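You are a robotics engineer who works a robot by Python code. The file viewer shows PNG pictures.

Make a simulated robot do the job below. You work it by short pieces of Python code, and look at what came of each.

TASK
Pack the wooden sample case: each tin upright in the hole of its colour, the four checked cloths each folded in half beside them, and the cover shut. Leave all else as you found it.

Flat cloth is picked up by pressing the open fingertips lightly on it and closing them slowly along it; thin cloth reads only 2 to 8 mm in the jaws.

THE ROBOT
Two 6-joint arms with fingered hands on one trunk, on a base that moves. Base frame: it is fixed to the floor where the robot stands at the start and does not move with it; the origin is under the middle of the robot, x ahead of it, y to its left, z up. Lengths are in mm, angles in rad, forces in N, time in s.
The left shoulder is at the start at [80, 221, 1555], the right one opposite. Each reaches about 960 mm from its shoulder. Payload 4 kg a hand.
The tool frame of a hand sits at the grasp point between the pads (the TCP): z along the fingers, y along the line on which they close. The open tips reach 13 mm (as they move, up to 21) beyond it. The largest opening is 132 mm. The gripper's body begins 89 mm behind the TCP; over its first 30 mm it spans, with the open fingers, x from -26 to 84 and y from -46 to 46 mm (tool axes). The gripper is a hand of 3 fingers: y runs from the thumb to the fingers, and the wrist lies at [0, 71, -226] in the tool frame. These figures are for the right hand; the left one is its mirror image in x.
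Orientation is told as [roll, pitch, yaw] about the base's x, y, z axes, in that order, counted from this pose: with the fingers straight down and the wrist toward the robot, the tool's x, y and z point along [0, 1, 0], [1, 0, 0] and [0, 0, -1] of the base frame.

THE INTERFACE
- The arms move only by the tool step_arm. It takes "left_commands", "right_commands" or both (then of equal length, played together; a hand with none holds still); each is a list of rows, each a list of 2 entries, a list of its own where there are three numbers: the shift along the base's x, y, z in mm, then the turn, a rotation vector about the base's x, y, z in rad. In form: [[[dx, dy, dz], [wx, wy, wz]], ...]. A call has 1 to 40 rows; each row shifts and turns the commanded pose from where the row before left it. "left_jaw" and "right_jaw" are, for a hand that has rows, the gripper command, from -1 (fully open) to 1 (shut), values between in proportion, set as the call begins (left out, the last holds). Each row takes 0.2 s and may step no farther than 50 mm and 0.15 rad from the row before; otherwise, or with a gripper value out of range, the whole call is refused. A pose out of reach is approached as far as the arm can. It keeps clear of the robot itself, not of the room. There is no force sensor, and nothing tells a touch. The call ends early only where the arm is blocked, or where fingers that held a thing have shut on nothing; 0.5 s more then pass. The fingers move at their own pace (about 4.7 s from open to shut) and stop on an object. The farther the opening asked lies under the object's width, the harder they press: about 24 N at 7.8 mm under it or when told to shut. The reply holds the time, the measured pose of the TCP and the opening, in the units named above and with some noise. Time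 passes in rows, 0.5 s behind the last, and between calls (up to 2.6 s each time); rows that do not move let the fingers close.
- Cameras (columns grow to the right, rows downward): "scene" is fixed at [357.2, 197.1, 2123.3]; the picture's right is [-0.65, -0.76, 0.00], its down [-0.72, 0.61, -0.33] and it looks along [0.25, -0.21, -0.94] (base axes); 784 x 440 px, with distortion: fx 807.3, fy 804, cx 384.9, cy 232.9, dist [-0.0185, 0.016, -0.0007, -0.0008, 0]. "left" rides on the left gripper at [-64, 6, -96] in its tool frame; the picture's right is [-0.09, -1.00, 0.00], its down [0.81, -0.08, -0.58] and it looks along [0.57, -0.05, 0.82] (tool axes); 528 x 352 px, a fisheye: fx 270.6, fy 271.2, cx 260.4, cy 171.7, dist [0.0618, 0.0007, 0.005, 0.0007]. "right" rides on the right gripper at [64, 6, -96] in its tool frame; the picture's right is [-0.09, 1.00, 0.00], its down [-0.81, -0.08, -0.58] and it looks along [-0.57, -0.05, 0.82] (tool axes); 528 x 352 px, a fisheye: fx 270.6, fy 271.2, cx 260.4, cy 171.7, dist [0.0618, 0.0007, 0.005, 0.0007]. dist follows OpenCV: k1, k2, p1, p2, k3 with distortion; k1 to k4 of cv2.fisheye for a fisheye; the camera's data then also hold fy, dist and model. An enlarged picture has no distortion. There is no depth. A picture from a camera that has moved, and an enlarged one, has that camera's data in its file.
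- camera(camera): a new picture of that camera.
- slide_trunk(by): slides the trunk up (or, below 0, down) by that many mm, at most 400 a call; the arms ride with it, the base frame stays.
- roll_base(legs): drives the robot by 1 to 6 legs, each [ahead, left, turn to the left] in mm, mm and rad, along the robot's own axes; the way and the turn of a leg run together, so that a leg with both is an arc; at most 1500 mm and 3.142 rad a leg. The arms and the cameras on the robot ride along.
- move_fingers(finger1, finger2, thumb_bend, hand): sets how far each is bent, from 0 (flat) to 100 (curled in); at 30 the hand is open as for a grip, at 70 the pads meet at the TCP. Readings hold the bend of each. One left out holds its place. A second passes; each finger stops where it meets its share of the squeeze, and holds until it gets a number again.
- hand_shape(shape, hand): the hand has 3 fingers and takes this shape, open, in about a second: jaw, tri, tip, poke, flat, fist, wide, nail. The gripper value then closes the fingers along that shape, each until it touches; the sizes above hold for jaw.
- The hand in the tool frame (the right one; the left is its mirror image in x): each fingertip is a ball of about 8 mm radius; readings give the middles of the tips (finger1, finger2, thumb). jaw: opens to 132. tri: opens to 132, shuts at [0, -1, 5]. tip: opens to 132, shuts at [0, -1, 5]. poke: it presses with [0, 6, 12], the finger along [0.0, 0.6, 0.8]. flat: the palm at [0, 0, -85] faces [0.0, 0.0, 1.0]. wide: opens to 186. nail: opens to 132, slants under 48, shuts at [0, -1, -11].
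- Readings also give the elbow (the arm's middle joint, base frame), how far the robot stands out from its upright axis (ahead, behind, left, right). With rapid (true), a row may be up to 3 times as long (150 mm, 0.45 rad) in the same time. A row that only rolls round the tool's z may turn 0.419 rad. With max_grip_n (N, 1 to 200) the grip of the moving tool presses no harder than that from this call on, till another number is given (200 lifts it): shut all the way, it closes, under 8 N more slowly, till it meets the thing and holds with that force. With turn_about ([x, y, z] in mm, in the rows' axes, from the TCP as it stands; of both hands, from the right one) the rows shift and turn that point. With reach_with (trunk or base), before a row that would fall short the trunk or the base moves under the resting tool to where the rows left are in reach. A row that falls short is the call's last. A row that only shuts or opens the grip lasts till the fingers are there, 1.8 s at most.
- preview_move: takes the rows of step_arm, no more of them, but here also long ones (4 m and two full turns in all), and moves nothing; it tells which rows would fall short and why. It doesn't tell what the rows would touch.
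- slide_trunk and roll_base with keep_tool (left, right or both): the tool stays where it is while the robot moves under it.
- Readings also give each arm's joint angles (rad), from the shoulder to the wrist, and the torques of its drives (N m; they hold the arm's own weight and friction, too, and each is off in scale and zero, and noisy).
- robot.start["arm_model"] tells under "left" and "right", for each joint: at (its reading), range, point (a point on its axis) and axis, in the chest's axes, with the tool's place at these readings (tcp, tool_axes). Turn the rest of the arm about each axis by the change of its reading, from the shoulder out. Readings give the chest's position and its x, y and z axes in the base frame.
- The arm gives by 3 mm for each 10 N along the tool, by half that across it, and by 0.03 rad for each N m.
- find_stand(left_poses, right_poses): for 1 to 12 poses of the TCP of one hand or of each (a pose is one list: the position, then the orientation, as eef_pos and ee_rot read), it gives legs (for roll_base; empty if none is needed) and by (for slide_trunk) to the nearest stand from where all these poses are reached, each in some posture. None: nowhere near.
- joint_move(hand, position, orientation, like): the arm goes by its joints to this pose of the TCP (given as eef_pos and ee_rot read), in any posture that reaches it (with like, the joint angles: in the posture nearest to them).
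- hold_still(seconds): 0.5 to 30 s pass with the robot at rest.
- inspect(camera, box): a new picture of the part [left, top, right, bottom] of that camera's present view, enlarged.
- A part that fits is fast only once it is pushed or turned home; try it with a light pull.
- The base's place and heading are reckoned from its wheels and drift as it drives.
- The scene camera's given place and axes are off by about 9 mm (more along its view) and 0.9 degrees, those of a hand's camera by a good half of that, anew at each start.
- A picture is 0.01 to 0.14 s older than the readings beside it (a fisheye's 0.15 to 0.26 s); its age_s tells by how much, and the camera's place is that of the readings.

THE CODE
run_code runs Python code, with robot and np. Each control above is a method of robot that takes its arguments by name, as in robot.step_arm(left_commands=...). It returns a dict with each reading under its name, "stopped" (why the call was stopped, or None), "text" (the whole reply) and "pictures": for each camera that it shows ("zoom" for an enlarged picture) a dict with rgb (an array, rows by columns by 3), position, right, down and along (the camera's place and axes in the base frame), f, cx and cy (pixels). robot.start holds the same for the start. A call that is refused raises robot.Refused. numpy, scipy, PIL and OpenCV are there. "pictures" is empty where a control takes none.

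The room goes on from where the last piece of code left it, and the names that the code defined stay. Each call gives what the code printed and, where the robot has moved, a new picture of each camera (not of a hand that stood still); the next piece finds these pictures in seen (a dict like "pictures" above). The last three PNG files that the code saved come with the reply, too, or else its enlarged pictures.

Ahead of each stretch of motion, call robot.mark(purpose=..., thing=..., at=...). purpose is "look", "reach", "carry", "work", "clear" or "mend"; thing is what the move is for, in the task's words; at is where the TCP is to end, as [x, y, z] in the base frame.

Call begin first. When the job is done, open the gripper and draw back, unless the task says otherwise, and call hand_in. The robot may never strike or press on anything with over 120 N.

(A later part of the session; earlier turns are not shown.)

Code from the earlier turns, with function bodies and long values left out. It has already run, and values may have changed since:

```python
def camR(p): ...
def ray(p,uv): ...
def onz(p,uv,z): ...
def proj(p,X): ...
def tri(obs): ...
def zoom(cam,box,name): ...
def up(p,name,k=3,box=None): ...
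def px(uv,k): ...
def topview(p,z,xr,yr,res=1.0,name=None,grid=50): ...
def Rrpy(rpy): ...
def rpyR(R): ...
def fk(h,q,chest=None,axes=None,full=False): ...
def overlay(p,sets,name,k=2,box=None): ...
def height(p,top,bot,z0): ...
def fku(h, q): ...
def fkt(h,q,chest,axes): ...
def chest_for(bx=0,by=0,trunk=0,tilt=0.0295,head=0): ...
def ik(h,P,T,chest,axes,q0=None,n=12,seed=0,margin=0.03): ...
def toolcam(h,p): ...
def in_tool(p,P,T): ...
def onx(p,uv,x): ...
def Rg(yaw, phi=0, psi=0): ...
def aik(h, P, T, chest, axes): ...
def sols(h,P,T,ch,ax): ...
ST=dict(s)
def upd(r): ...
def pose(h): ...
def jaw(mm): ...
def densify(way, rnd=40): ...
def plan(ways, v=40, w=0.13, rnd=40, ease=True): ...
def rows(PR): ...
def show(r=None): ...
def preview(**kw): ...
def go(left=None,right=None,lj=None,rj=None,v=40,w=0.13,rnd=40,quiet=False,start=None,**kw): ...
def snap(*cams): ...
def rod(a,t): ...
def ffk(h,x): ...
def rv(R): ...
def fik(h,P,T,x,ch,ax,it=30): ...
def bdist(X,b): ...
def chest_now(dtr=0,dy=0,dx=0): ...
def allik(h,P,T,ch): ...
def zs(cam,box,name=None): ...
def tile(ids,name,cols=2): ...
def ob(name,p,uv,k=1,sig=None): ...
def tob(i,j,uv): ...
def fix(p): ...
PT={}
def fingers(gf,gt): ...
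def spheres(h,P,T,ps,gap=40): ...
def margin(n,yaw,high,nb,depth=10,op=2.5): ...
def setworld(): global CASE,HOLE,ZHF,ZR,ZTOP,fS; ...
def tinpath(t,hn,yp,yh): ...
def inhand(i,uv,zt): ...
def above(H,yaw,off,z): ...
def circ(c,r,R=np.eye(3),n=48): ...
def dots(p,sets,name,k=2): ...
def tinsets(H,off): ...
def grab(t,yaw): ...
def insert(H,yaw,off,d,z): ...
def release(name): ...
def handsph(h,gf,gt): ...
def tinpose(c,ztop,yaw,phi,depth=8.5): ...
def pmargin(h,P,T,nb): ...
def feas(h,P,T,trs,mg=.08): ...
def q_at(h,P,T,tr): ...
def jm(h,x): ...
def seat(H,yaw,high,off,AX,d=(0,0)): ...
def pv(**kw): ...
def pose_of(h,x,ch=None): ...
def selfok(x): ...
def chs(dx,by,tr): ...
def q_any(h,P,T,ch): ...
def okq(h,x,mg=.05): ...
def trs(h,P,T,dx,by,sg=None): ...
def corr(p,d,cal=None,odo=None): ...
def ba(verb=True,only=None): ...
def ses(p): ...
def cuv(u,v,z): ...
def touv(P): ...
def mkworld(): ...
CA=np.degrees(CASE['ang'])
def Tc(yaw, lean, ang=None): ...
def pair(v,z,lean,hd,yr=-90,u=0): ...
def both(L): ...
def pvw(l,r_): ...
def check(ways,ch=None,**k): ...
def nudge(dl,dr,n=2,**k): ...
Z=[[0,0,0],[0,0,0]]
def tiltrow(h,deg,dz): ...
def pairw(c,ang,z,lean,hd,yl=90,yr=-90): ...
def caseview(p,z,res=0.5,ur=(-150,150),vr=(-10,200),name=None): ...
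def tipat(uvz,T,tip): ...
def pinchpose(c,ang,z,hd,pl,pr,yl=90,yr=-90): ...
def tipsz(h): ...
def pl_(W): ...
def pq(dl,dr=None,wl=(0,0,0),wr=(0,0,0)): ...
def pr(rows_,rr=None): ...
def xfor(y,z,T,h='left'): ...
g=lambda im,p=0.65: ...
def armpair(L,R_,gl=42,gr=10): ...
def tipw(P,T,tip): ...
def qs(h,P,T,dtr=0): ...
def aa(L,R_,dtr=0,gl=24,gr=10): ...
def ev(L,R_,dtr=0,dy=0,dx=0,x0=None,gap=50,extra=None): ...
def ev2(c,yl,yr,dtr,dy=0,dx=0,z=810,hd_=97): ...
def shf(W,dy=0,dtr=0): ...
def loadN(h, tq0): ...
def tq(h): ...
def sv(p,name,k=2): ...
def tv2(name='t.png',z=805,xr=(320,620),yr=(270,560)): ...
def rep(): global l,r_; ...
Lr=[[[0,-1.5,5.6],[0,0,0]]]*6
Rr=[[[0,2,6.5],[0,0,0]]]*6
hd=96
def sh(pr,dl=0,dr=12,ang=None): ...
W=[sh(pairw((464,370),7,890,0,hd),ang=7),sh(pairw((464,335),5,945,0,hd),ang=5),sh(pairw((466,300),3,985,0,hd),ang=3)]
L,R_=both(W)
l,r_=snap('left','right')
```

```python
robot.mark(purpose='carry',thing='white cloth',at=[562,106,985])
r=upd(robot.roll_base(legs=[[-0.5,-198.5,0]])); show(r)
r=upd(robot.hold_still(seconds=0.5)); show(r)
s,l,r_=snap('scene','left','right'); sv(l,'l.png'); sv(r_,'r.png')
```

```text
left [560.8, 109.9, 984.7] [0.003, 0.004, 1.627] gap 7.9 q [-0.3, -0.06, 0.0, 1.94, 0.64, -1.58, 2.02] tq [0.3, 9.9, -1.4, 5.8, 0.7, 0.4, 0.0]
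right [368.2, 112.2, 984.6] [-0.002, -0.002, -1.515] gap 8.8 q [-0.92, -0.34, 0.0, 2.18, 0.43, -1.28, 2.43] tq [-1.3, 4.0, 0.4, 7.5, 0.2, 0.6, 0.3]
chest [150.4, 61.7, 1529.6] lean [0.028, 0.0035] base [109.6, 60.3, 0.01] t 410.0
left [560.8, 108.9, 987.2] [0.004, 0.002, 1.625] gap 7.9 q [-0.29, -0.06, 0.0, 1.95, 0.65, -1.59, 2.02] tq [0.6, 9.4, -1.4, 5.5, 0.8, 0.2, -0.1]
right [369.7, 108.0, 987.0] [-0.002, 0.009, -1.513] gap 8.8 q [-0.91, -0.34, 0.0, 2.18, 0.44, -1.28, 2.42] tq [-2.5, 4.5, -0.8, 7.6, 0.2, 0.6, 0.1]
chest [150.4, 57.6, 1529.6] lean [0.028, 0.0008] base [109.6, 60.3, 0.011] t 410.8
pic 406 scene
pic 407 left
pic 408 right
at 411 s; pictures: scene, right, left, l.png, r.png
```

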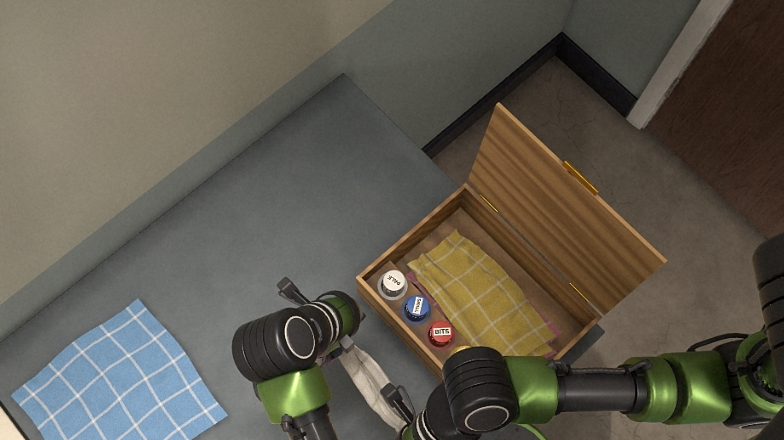

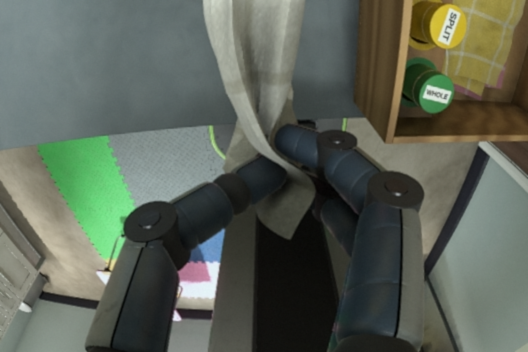

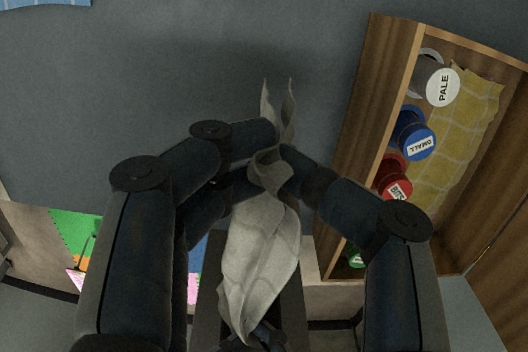

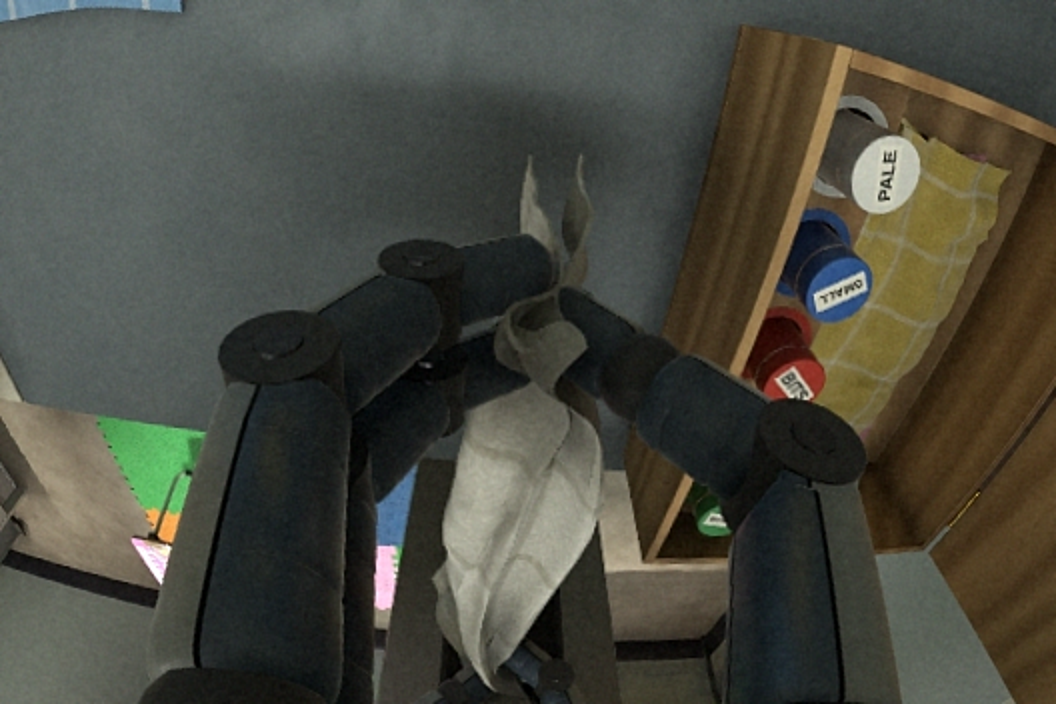

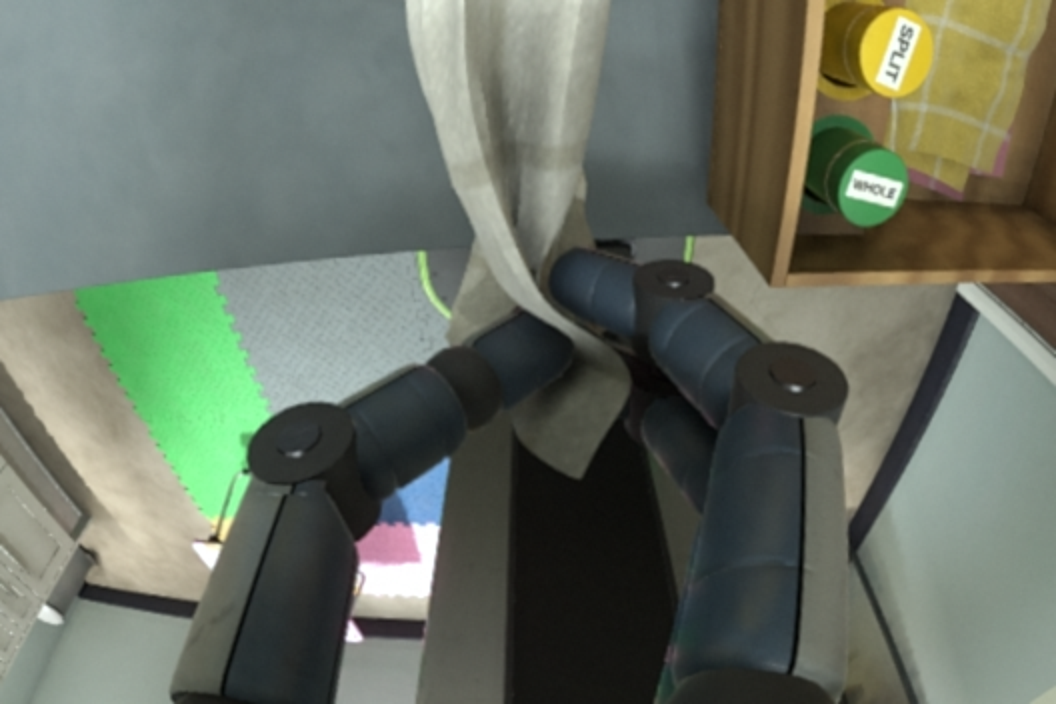

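```python
def chk(p,d,k=2):
    for n,(uv,z,ref) in d.items():
        q=onz(fix(p),(uv[0]/k-0.25*(k==2),uv[1]/k-0.25*(k==2)),z); q=np.array(q).ravel(); print(n,q.round(1),(q[:2]-np.array(ref)[:2]).round(1))
kNLt=cuv(-152.7,232.3,900.5)
chk(l,{'kFLt':((838,45),900.3,PT['kFLt']),'sw':((886,174),896.7,PT['sw']),'sb':((838,288),896.5,PT['sb']),'sr':((793,380),896.7,PT['sr']),'kNLt':((645,561),900.3,kNLt)})
chk(r_,{'sy':((896,52),896.5,PT['sy']),'sg':((872,186),896.5,PT['hg']),'kNLt':((771,285),900.3,kNLt)})
```

```text
kFLt [635.2  11.5 900.3] [-4.8 -0.3]
sw [594.9 -31.4 896.7] [-4.2  0.6]
sb [541.  -32.5 896.5] [-2.5  2. ]
sr [489.  -33.  896.7] [0.2 2.9]
kNLt [336.6  -2.3 900.3] [ 1.1 -1.1]
sy [436.5 -37.1 896.5] [0.6 2.1]
sg [382.4 -39.4 896.5] [3.1 0.7]
kNLt [337.4  -0.7 900.3] [1.9 0.5]
at 411 s; pictures: none, as the robot has not moved
```

```python
hd=96; U=2
C=[sh(pairw((474,70),3,1015,0,hd),ang=3),sh(pair(190,1025,0,hd,u=U)),sh(pair(95,1022,10,hd,u=U)),sh(pair(36,982,24,hd,u=U)),sh(pair(22,934,26,hd,u=U))]
LY=[sh(pair(22,922,26,hd,u=U)),sh(pair(42,896,20,hd,u=U)),sh(pair(66,874,13,hd,u=U)),sh(pair(102,849,1,hd,u=U),dr=8)]
TT=[sh(pair(105,857,0,hd,u=U),dr=8),sh(pair(113,871,-1,hd,u=U),dr=8)]
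L,R_=both(C+LY+TT)
print(pvw(L,R_))
check({'left':[pose('left')]+L,'right':[pose('right')]+R_},gap=10)
RT=[sh(pair(114,877,-1,hd,u=U),dr=7),sh(pair(120,889,-1,hd,u=U),dr=5),sh(pair(126,914,0,hd,u=U),dr=2),pair(135,965,4,hd,u=U)]
L,R_=both(TT[-1:]+RT)
check({'left':L,'right':R_},gap=27)
```

```text
every row is in reach
left n 15 ikerr 0.1 margin(j,row) (0.41, 5, 1) step 0.17 end [-0.72, 0.33, 1.13, 0.55, -1.01, 2.13] {'wallF': (24, 39, 14), 'wallR': (14, 50, 11), 'lid': (6, 58, 10), 'table': (38, 18, 14), 'rack': (17, 30, 14), 'tins': (11, 38, 14)}
right n 15 ikerr 0.0 margin(j,row) (0.13, 3, 6) step 0.18 end [0.13, -0.51, 1.95, 0.71, -1.56, 1.35] {'wallN': (28, 39, 14), 'wallR': (25, 25, 11), 'lid': (18, 11, 14), 'table': (38, 48, 14), 'rack': (10, 54, 14), 'tins': (-1, 58, 14)}
arm-arm 52 at row 0
left n 4 ikerr 0.1 margin(j,row) (0.76, 5, 4) step 0.14 end [-0.66, 0.22, 1.54, 0.58, -1.24, 2.21] {'wallF': (25, 35, 0), 'rack': (16, 24, 0), 'tins': (8, 34, 0)}
right n 4 ikerr 0.0 margin(j,row) (0.3, 3, 4) step 0.12 end [-0.06, -0.56, 2.27, 0.63, -1.65, 1.66] {'wallN': (29, 35, 0), 'lid': (23, 11, 0), 'rack': (10, 50, 0), 'tins': (-1, 55, 0)}
arm-arm 69 at row 4
at 411 s; pictures: scene
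```

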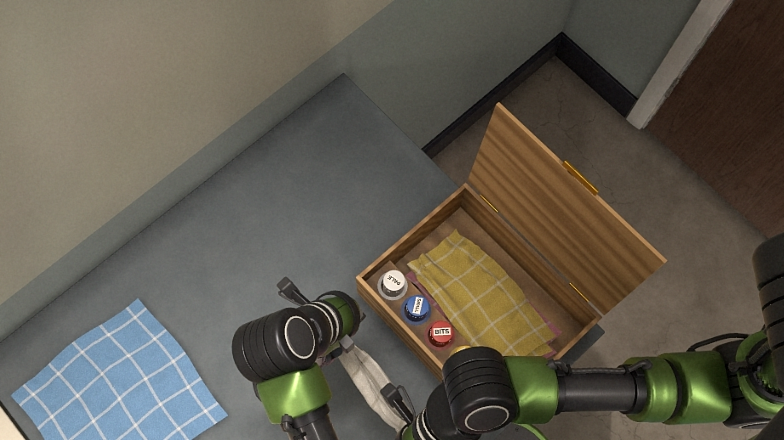

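```python
LY=[sh(pair(22,922,26,hd,u=U),dr=9),sh(pair(42,896,20,hd,u=U),dr=7),sh(pair(66,874,13,hd,u=U),dr=5),sh(pair(102,849,1,hd,u=U),dr=2)]
TT=[sh(pair(105,857,0,hd,u=U),dr=2),sh(pair(113,871,-1,hd,u=U),dr=1)]
RT=[pair(114,877,-1,hd,u=U),pair(120,889,-1,hd,u=U),pair(126,914,0,hd,u=U),pair(135,965,4,hd,u=U)]
C[-1]=sh(pair(22,934,26,hd,u=U),dr=9)
robot.mark(purpose='carry',thing='white cloth',at=cuv(hd+U,22,934).round().tolist())
L,R_=both(C); go(left=L,right=R_,v=24,w=0.1)
s,l,r_=snap('scene','left','right'); sv(l,'l.png'); sv(r_,'r.png'); z=zs('scene',[380,160,640,420],'s.png')
```

```text
left [593.9, -202.8, 934.4] [-0.002, 0.454, 1.613] gap 7.8 q [-0.72, 0.31, 0.0, 1.18, 1.08, -0.84, 1.82] tq [1.0, 15.6, -1.2, 6.6, 0.8, 0.2, -0.1]
right [402.0, -200.3, 934.1] [0.007, -0.456, -1.532] gap 8.7 q [0.01, -0.56, 0.0, 2.19, 0.24, -1.61, 1.54] tq [-2.2, 0.2, -0.4, 6.6, -0.2, 0.2, 0.1]
chest [150.5, 55.5, 1529.6] lean [0.028, -0.0006] base [109.6, 60.3, 0.01] t 416.1
 err left [-0.8 -1.9  0.4] [-0.0, -0.002, 0.002] rows 17
 err right [-0.5 -0.4  0.1] [-0.002, -0.006, 0.0] rows 17
pic 409 scene
pic 410 left
pic 411 right
zoom 412 scene [380, 160, 640, 420] (443, 784, 3) 1367.1
at 416 s; pictures: scene, right, left, l.png, r.png, s.png
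```

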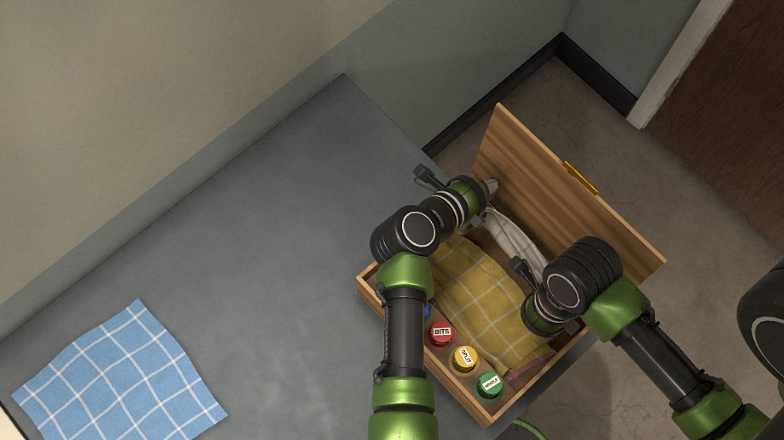

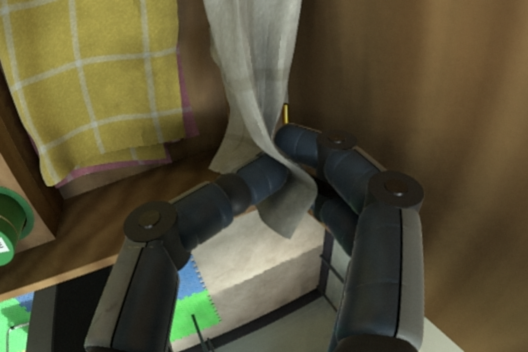

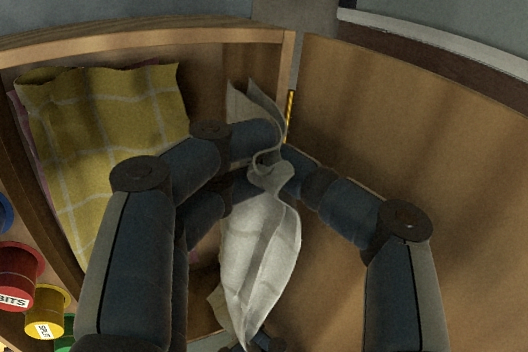

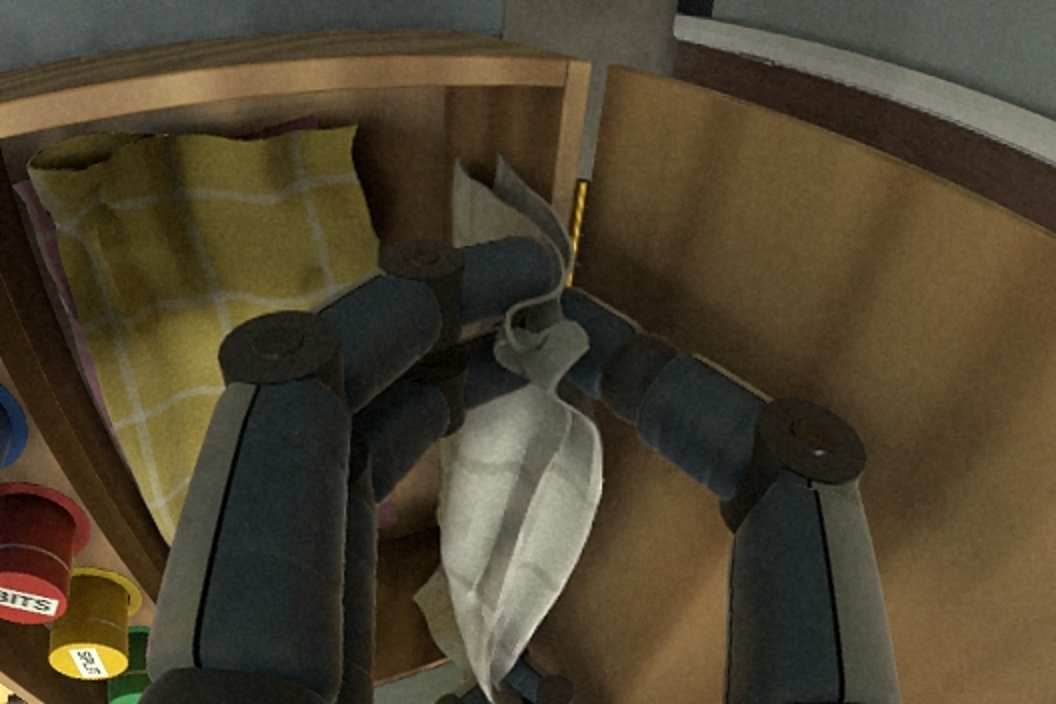

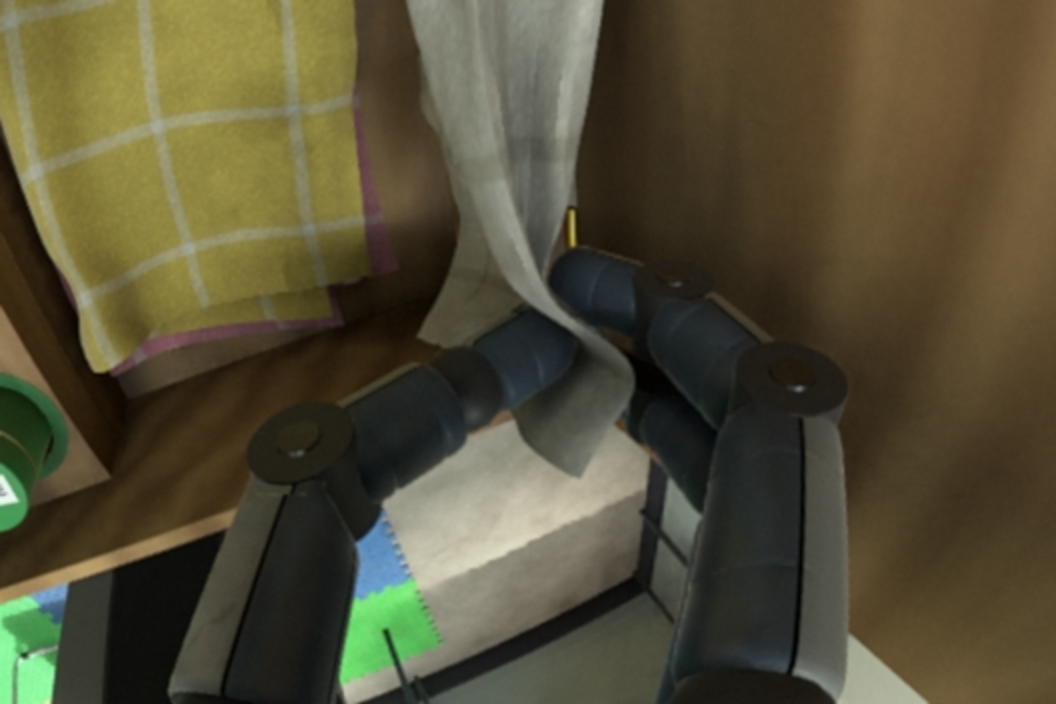

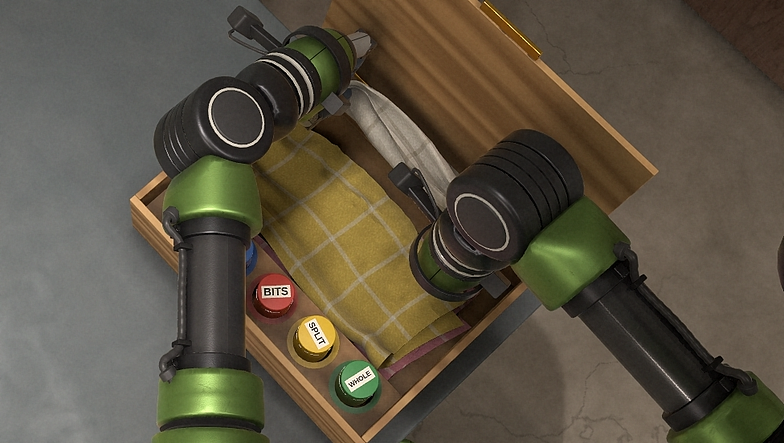

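```python
robot.mark(purpose='work',thing='white cloth',at=cuv(hd+U,113,871).round().tolist())
L,R_=both(LY); go(left=L,right=R_,v=14,w=0.1,rnd=15)
z1=zs('scene',[380,160,640,420],'s1.png')
L,R_=both(TT); go(left=L,right=R_,v=9,rnd=5)
s,l,r_=snap('scene','left','right'); sv(l,'l.png'); sv(r_,'r.png'); z=zs('scene',[380,160,640,420],'s.png')
```

```text
left [592.1, -120.3, 849.1] [0.005, 0.012, 1.611] gap 7.8 q [-0.72, 0.36, 0.0, 1.01, 0.62, -0.92, 2.05] tq [0.9, 17.1, -2.1, 6.2, 0.7, 0.2, -0.1]
right [399.8, -127.0, 848.8] [-0.003, -0.016, -1.527] gap 8.7 q [0.17, -0.49, 0.0, 1.88, 0.67, -1.54, 1.29] tq [-2.1, 0.3, -1.0, 8.2, 0.0, 0.2, 0.2]
chest [150.7, 55.6, 1529.6] lean [0.0281, -0.0006] base [109.6, 60.3, 0.01] t 419.4
 err left [0.8 0.7 0.1] [0.005, 0.005, -0.001] rows 10
 err right [ 0.4 -0.  -0.2] [0.001, 0.003, 0.002] rows 10
zoom 413 scene [380, 160, 640, 420] (443, 784, 3) 1367.1
left [591.3, -110.1, 871.6] [-0.003, -0.009, 1.614] gap 7.8 q [-0.72, 0.32, 0.0, 1.14, 0.56, -1.01, 2.12] tq [1.3, 15.6, -1.8, 5.9, 0.7, 0.2, -0.2]
right [398.7, -117.0, 870.9] [-0.002, 0.012, -1.529] gap 8.7 q [0.15, -0.51, 0.0, 1.96, 0.7, -1.57, 1.33] tq [-2.9, 0.7, -0.2, 6.2, 0.3, 0.2, 0.1]
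chest [150.6, 55.6, 1529.6] lean [0.0281, -0.0006] base [109.6, 60.3, 0.01] t 421.4
 err left [ 0.4 -0.1  0.6] [-0.008, -0.003, 0.002] rows 4
 err right [-0.3 -0.  -0.1] [-0.006, 0.002, 0.0] rows 4
pic 414 scene
pic 415 left
pic 416 right
zoom 417 scene [380, 160, 640, 420] (443, 784, 3) 1367.1
at 421 s; pictures: scene, right, left, l.png, r.png, s.png
```

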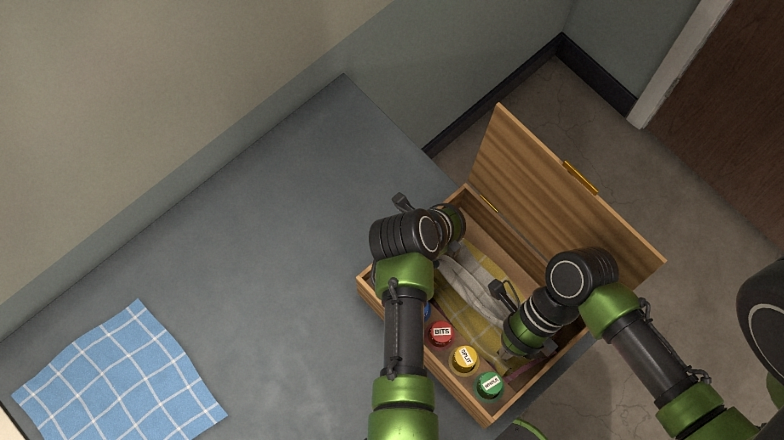

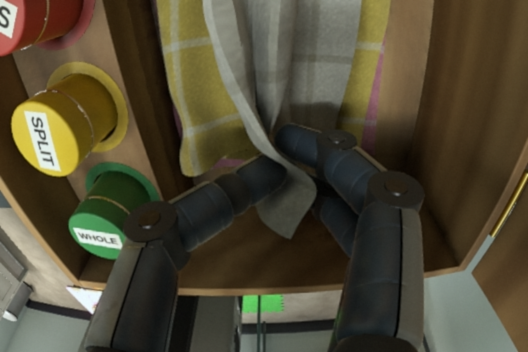

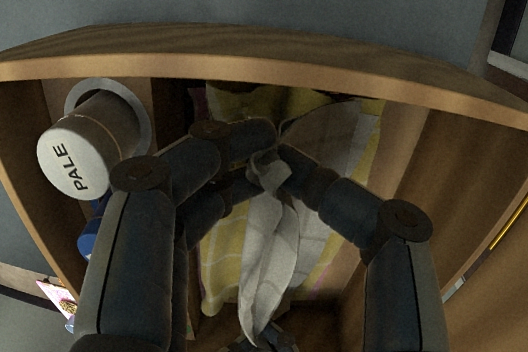

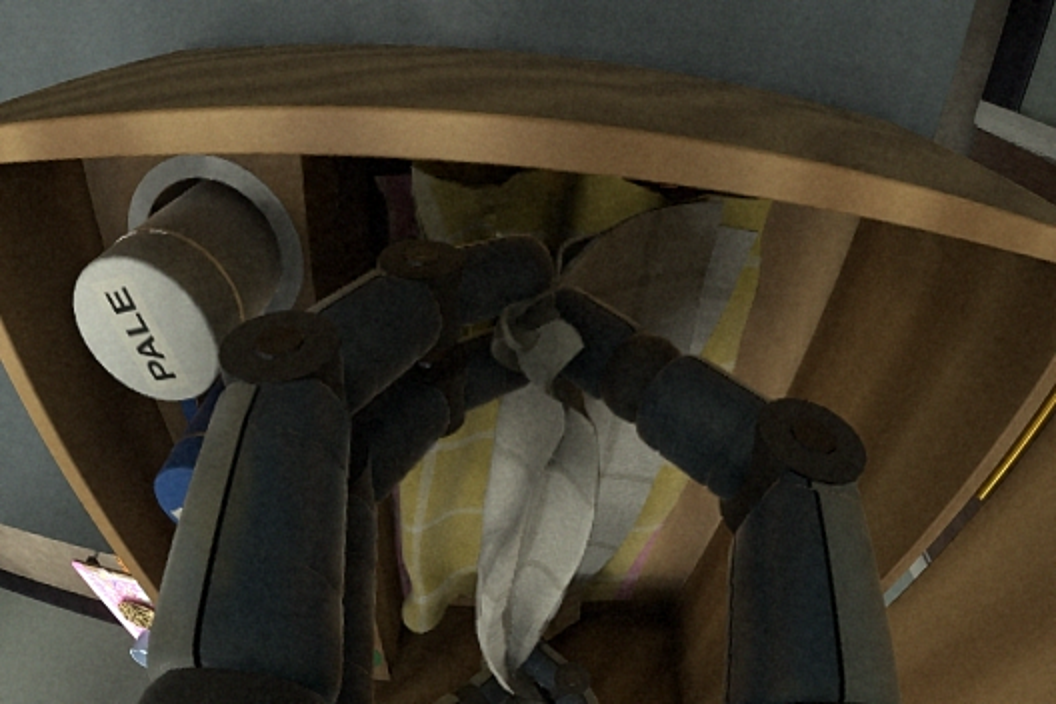

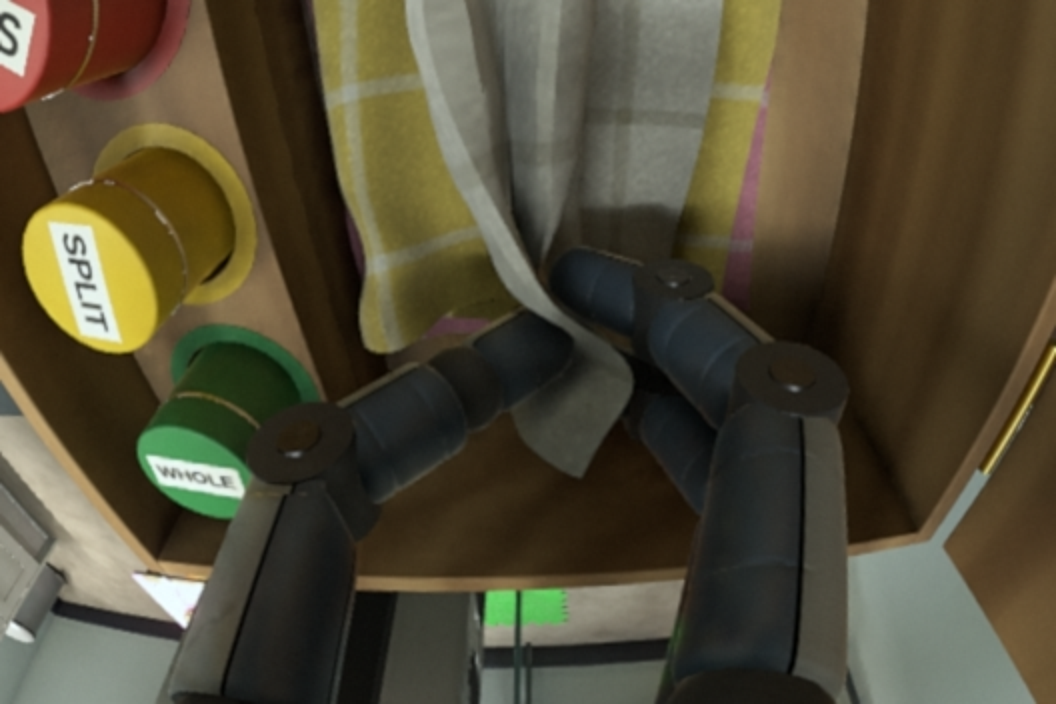

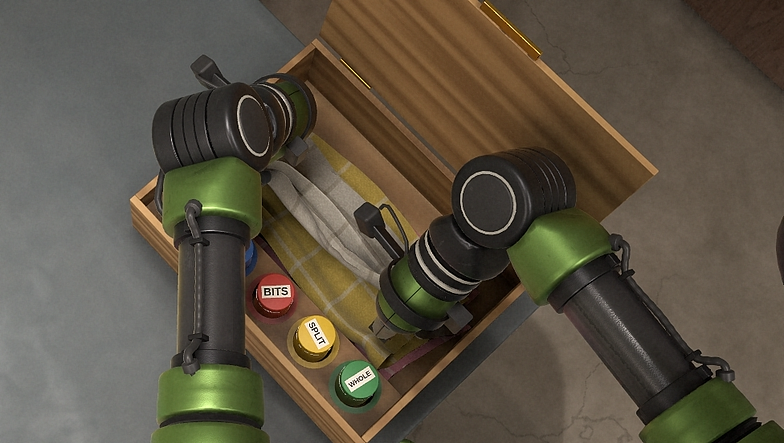

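```python
robot.mark(purpose='clear',thing='white cloth',at=cuv(hd+U,135,965).round().tolist())
r=upd(robot.step_arm(left_commands=[Z],right_commands=[Z],left_jaw=jaw(27),right_jaw=jaw(27))); show(r); print(ST['left_fingertips'],ST['right_fingertips'])
l,r_=snap('left','right'); sv(l,'l.png'); sv(r_,'r.png'); z=zs('scene',[380,160,640,420],'s.png')
```

```text
left [591.3, -110.0, 871.6] [-0.003, -0.009, 1.614] gap 27.2 q [-0.72, 0.32, 0.0, 1.14, 0.56, -1.01, 2.12] tq [0.5, 15.9, -1.4, 5.3, 0.7, 0.2, -0.1]
right [398.7, -117.0, 870.9] [-0.002, 0.012, -1.529] gap 27.2 q [0.15, -0.51, 0.0, 1.96, 0.7, -1.57, 1.33] tq [-2.7, 1.2, 0.8, 6.6, 0.3, 0.2, 0.1]
chest [150.6, 55.6, 1529.6] lean [0.0281, -0.0006] base [109.6, 60.3, 0.01] t 422.6
[[-11.3, 21.8, 5.1], [12.0, 22.2, 5.7], [0.0, -22.8, 3.7]] [[11.5, 21.1, 4.9], [-12.3, 20.6, 6.0], [0.1, -22.5, 4.2]]
pic 418 left
pic 419 right
zoom 420 scene [380, 160, 640, 420] (443, 784, 3) 1367.1
at 423 s; pictures: scene, right, left, l.png, r.png, s.png
```

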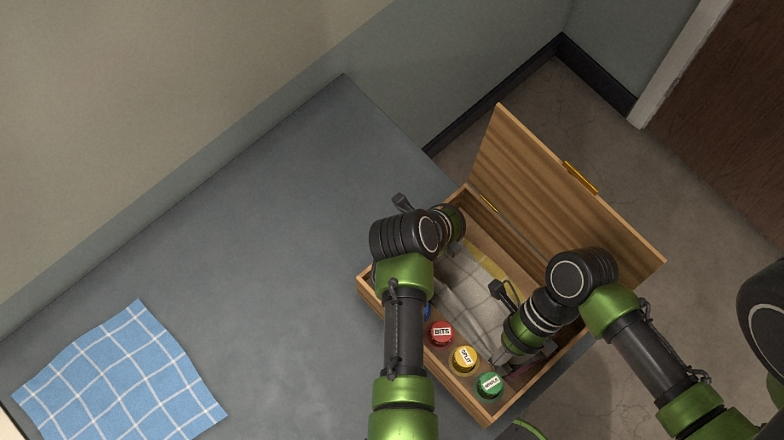

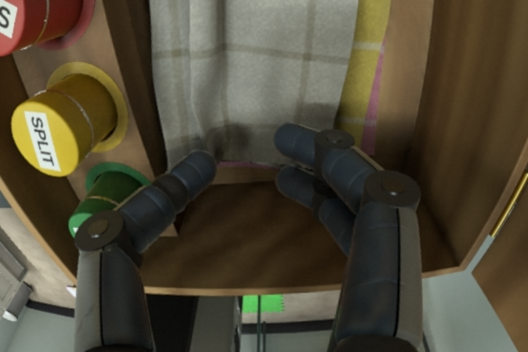

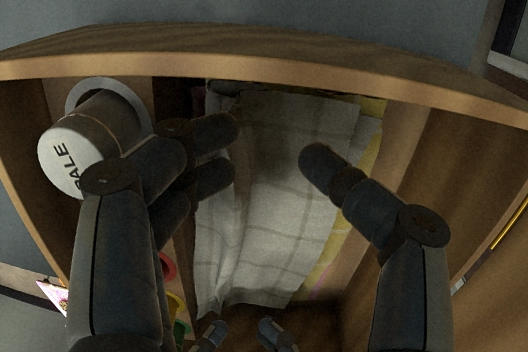

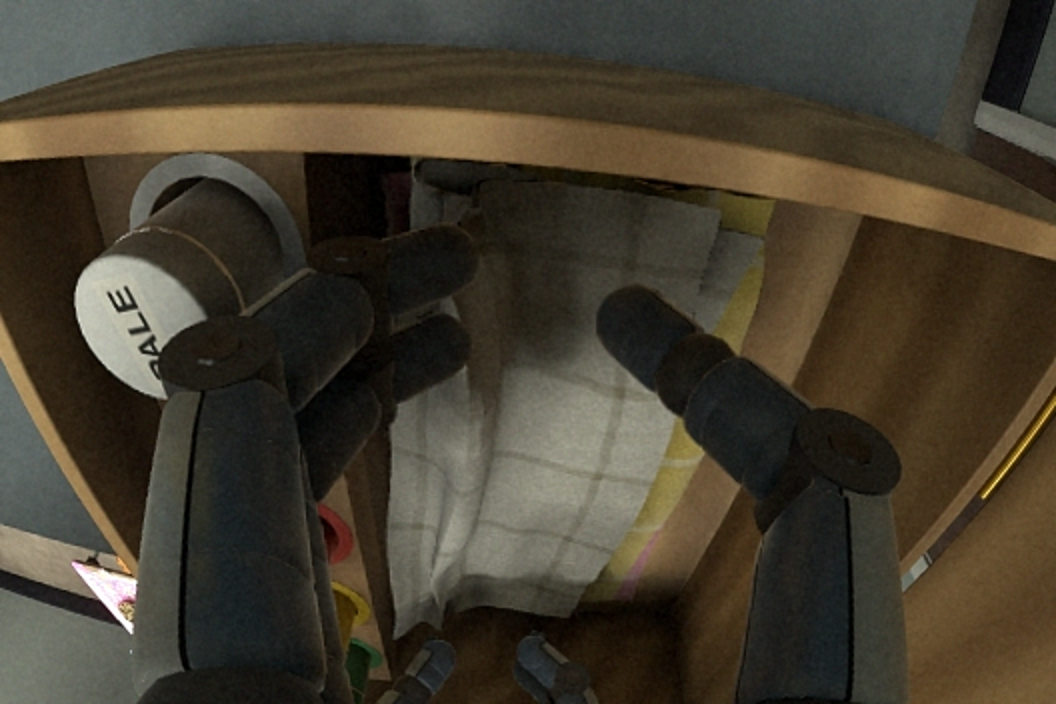

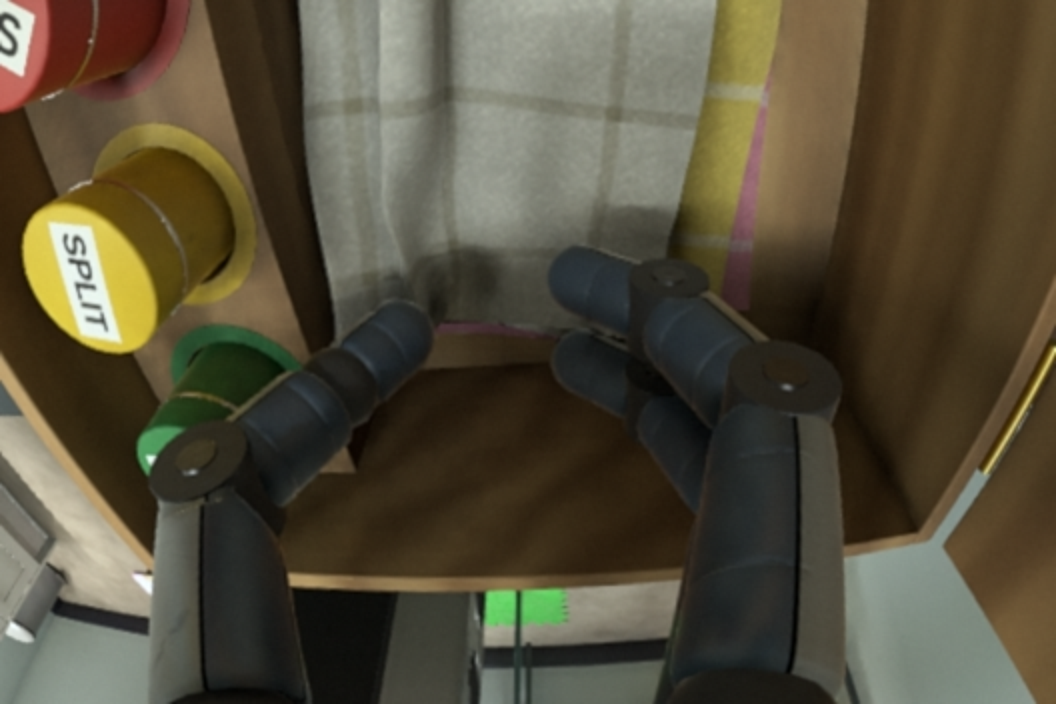

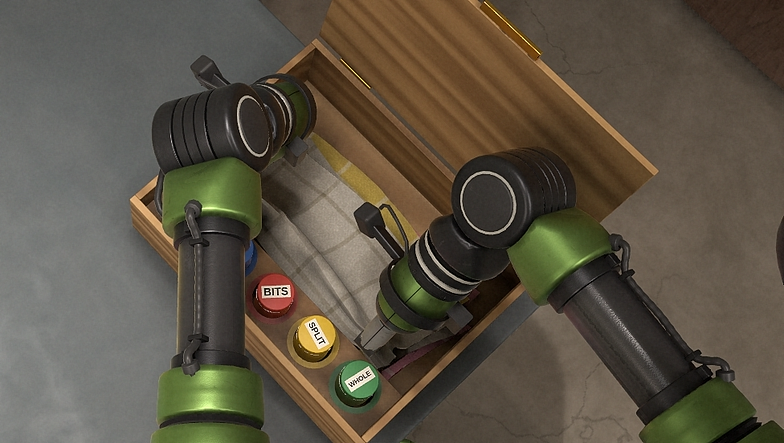

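```python
yb=417
BL=(np.array([841,yb+0,813.]),Rg(90.8,0,-0.95)); BR=(np.array([639,yb-3,813.]),Rg(-89.2,0,-0.9))
for dtr in (-180,-200,-220,-240):
    for dy in (198,203):
        print(dtr,dy,ev(BL,BR,dtr,dy,gap=84))
print(ST['trunk travel left (down, up)'],ST['stands out'])
```

```text
-180 198  l [0.01, 0.75, 0.81, 0.68, -1.54, 1.55] e0 elb[500, 479, 1091] {'room': 22} r [-0.63, 0.4, 1.38, 0.54, -1.35, 2.18] e0 elb[364, 142, 1014] {} aa 34
-180 203  l [-0.0, 0.75, 0.81, 0.68, -1.54, 1.55] e0 elb[500, 482, 1091] {'room': 22} r [-0.62, 0.4, 1.39, 0.54, -1.36, 2.18] e0 elb[363, 145, 1012] {} aa 36
-200 198  l [0.01, 0.74, 0.88, 0.68, -1.59, 1.59] e0 elb[497, 479, 1069] {'room': 22} r [-0.63, 0.41, 1.42, 0.53, -1.4, 2.21] e0 elb[366, 144, 995] {} aa 26
-200 203  l [-0.0, 0.74, 0.88, 0.68, -1.59, 1.59] e0 elb[497, 482, 1069] {'room': 22} r [-0.62, 0.4, 1.44, 0.53, -1.41, 2.21] e0 elb[364, 146, 993] {} aa 28
-220 198  l [0.01, 0.74, 0.95, 0.68, -1.64, 1.63] e0 elb[496, 479, 1048] {'room': 22} r [-0.63, 0.42, 1.47, 0.53, -1.44, 2.24] e0 elb[368, 146, 977] {} aa 18
-220 203  l [-0.0, 0.74, 0.95, 0.68, -1.63, 1.63] e0 elb[496, 482, 1048] {'room': 22} r [-0.62, 0.41, 1.48, 0.53, -1.45, 2.24] e0 elb[366, 148, 975] {} aa 19
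-240 198  l [0.01, 0.74, 1.0, 0.69, -1.68, 1.66] e0 elb[496, 479, 1029] {'room': 22} r [-0.63, 0.43, 1.51, 0.52, -1.49, 2.27] e0 elb[371, 148, 959] {} aa 10
-240 203  l [-0.0, 0.74, 1.0, 0.69, -1.68, 1.67] e0 elb[496, 482, 1029] {'room': 22} r [-0.62, 0.43, 1.52, 0.53, -1.5, 2.26] e0 elb[369, 151, 958] {} aa 12
[-779.0, 61.0] [570.0, 290.0, 320.0, 310.0]
at 423 s; pictures: none, as the robot has not moved
```

```python
DY=202; DT=-215
TBL=Rg(90.8,0,-0.95); TBR=Rg(-89.2,0,-0.9)
BL=np.array([838,417,813.]); BR=np.array([637,414,813.])
print(ev((BL,TBL),(BR,TBR),DT,DY,gap=84))
preL=shf([(BL+[0,0,40],TBL),(BL,TBL)],DY,DT); preR=shf([(BR+[0,0,40],TBR),(BR,TBR)],DY,DT)
print(preL[0][0],preR[0][0])
mid=pairw((600,20),2,1030,0,98)
L,R_=both(RT); L2=L+[mid[0]]+preL; R2=R_+[mid[1]]+preR
print(pvw(L2,R2))
check({'left':[pose('left')]+L2,'right':[pose('right')]+R2},gap=27)
for z in (853,900,950):
    print(z,ev((BL+[0,0,z-813],TBL),(BR+[0,0,z-813],TBR),DT,DY,gap=84))
```

```text
l [-0.0, 0.73, 0.95, 0.68, -1.63, 1.63] e0 elb[493, 481, 1050] {'room': 25} r [-0.63, 0.41, 1.47, 0.53, -1.44, 2.23] e0 elb[365, 147, 979] {} aa 20
[ 844.04  214.87 1067.91] [ 643.04  211.87 1067.91]
every row is in reach
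left n 15 ikerr 0.0 margin(j,row) (0.29, 5, 13) step 0.16 end [-0.0, 0.73, 0.95, 0.68, -1.63, 1.63] {'wallF': (25, 33, 0), 'room': (27, 16, 15), 'rack': (16, 24, 0), 'tins': (8, 35, 0)}
right n 15 ikerr 0.0 margin(j,row) (0.3, 3, 4) step 0.17 end [-0.63, 0.41, 1.47, 0.53, -1.44, 2.23] {'wallN': (28, 35, 0), 'lid': (18, 11, 0), 'rack': (15, 51, 0), 'tins': (5, 56, 0)}
arm-arm 11 at row 13
853  l [-0.0, 0.73, 1.06, 0.69, -1.72, 1.7] e0 elb[494, 481, 1051] {'room': 25} r [-0.63, 0.43, 1.55, 0.52, -1.53, 2.29] e0 elb[371, 152, 984] {} aa 6
900  l [-0.0, 0.75, 1.16, 0.71, -1.81, 1.78] e0 elb[500, 481, 1057] {'room': 25} r [-0.63, 0.48, 1.63, 0.52, -1.63, 2.35] e0 elb[382, 160, 992] {} aa -4
950  l [-0.0, 0.79, 1.23, 0.73, -1.9, 1.86] e0 elb[510, 482, 1069] {'room': 25} r [-0.63, 0.54, 1.69, 0.53, -1.74, 2.41] e0 elb[397, 171, 1004] {} aa -19
at 423 s; pictures: scene
```

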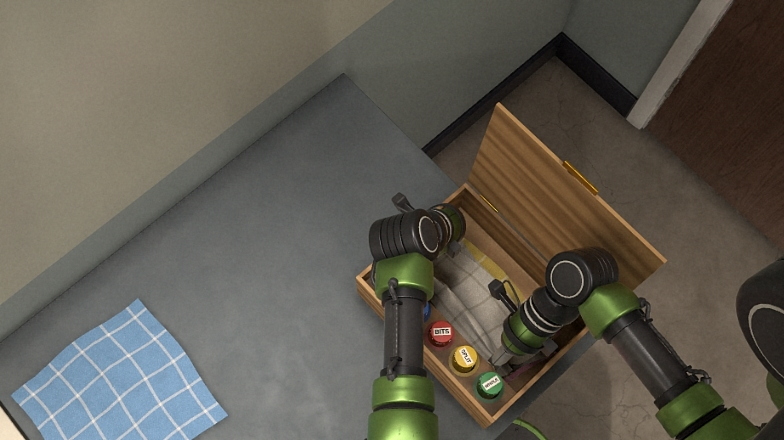

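```python
robot.mark(purpose='clear',thing='white cloth',at=cuv(hd+U,135,965).round().tolist())
L,R_=both(RT); go(left=L,right=R_,v=16,rnd=10,quiet=True)
robot.mark(purpose='reach',thing='blue cloth',at=[838,417,823])
preL=shf([(BL+[0,0,10],TBL)],DY,DT); preR=shf([(BR+[0,0,10],TBR)],DY,DT)
mid=pairw((590,10),2,1010,0,100)
L2=[mid[0]]+preL; R2=[mid[1]]+preR
print(pvw(L2,R2))
go(left=L2,right=R2,v=36,lj=84,rj=84,rnd=60)
s=snap('scene'); z=zs('scene',[380,180,620,420],'s.png'); caseview(z,826,name='c.png')
```

```text
every row is in reach
left [838.1, 215.7, 1029.5] [0.03, -0.017, 1.581] gap 83.9 q [-0.0, 0.72, 0.0, 0.97, 0.68, -1.66, 1.65] tq [1.4, 21.4, -1.2, 5.2, 0.8, 0.0, -0.2]
right [641.1, 212.7, 1033.8] [-0.007, -0.026, -1.557] gap 83.5 q [-0.63, 0.41, 0.0, 1.5, 0.52, -1.47, 2.25] tq [-2.2, 17.5, 0.4, 8.1, 0.3, 0.7, 0.1]
chest [153.4, 57.9, 1529.5] lean [0.0299, 0.0009] base [109.5, 60.3, 0.01] t 428.5
 err left [-5.9  0.8 -8.4] [0.0, 0.03, -0.003] rows 13
 err right [-1.9  0.8 -4.1] [-0.01, 0.007, -0.0] rows 13
pic 421 scene
zoom 422 scene [380, 180, 620, 420] (443, 784, 3) 1480.6
at 429 s; pictures: scene, right, left, s.png, c.png
```

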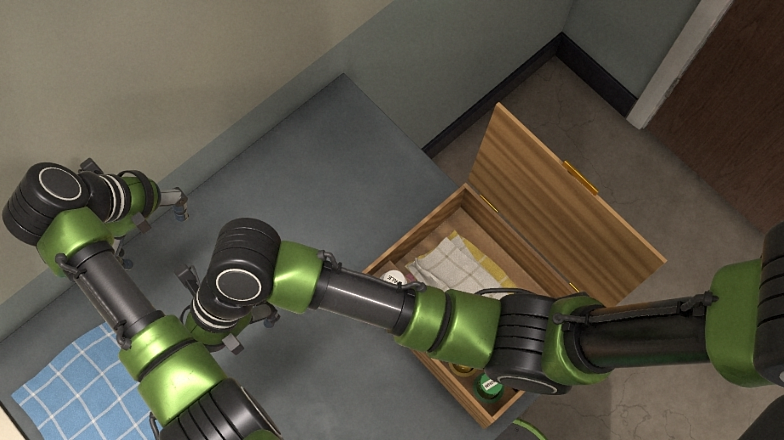

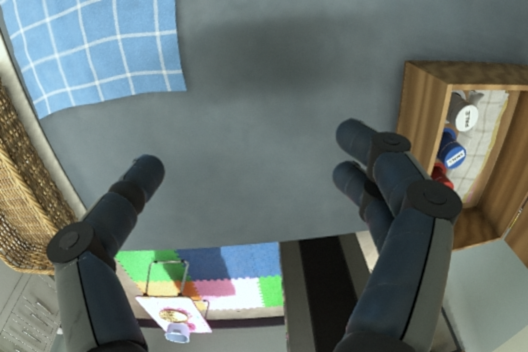

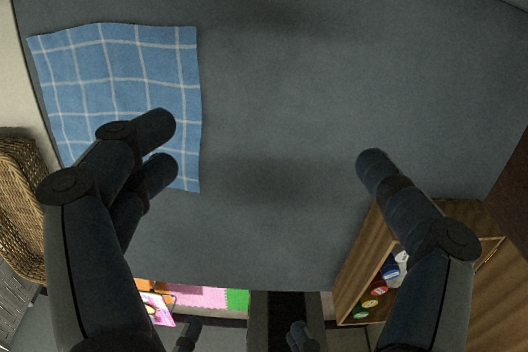

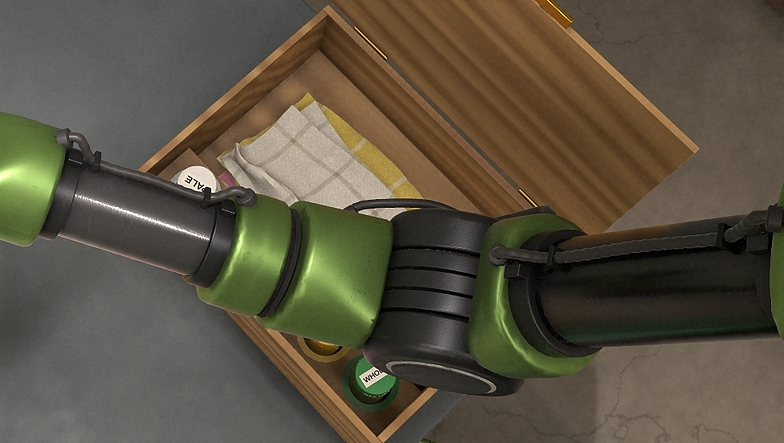

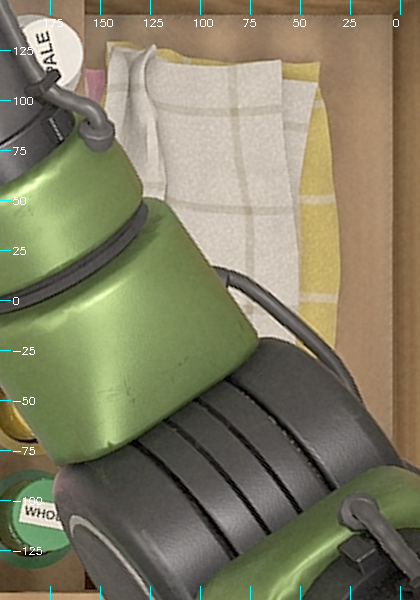

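```python
r=upd(robot.roll_base(legs=[[0,DY,0]])); show(r)
r=upd(robot.slide_trunk(by=-175)); show(r)
r=upd(robot.hold_still(seconds=0.5)); show(r)
s,l,r_=snap('scene','left','right'); z=zs('scene',[380,180,620,420],'s.png'); caseview(z,826,name='c.png')
tv2(xr=(590,890),yr=(280,570))
```

```text
left [842.6, 419.4, 1037.3] [0.003, -0.017, 1.581] gap 83.9 q [-0.0, 0.72, 0.0, 1.0, 0.68, -1.66, 1.65] tq [1.3, 22.0, -1.4, 5.6, 0.8, -0.0, -0.1]
right [640.6, 417.1, 1035.8] [0.004, -0.019, -1.56] gap 83.5 q [-0.63, 0.4, 0.0, 1.51, 0.52, -1.46, 2.25] tq [-2.8, 17.6, 1.0, 7.2, 0.0, 0.8, 0.1]
chest [152.5, 261.4, 1529.5] lean [0.03, 0.0002] base [105.8, 264.3, 0.011] t 431.1
left [840.9, 420.1, 862.6] [0.0, -0.017, 1.581] gap 83.9 q [-0.0, 0.73, 0.0, 0.98, 0.68, -1.65, 1.64] tq [1.0, 22.6, -1.6, 5.5, 0.8, 0.1, -0.2]
right [640.4, 417.2, 861.6] [0.007, -0.017, -1.562] gap 83.5 q [-0.63, 0.41, 0.0, 1.5, 0.52, -1.46, 2.24] tq [-3.1, 18.1, -0.6, 7.2, 0.2, 0.8, -0.0]
chest [146.9, 262.4, 1355.0] lean [0.0298, 0.001] base [105.8, 264.3, 0.011] t 434.0
left [841.1, 420.2, 862.3] [0.0, -0.017, 1.581] gap 83.9 q [-0.0, 0.73, 0.0, 0.98, 0.68, -1.65, 1.64] tq [1.2, 21.9, -1.6, 6.4, 0.8, -0.0, -0.1]
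right [640.4, 417.1, 861.1] [0.005, -0.017, -1.562] gap 83.5 q [-0.63, 0.41, 0.0, 1.5, 0.52, -1.46, 2.24] tq [-3.0, 17.9, 0.6, 7.6, 0.2, 0.7, 0.1]
chest [147.1, 262.4, 1355.0] lean [0.0299, 0.001] base [105.8, 264.3, 0.011] t 434.5
pic 423 scene
pic 424 left
pic 425 right
zoom 426 scene [380, 180, 620, 420] (443, 784, 3) 1480.6
at 435 s; pictures: scene, right, left, s.png, c.png, t.png
```

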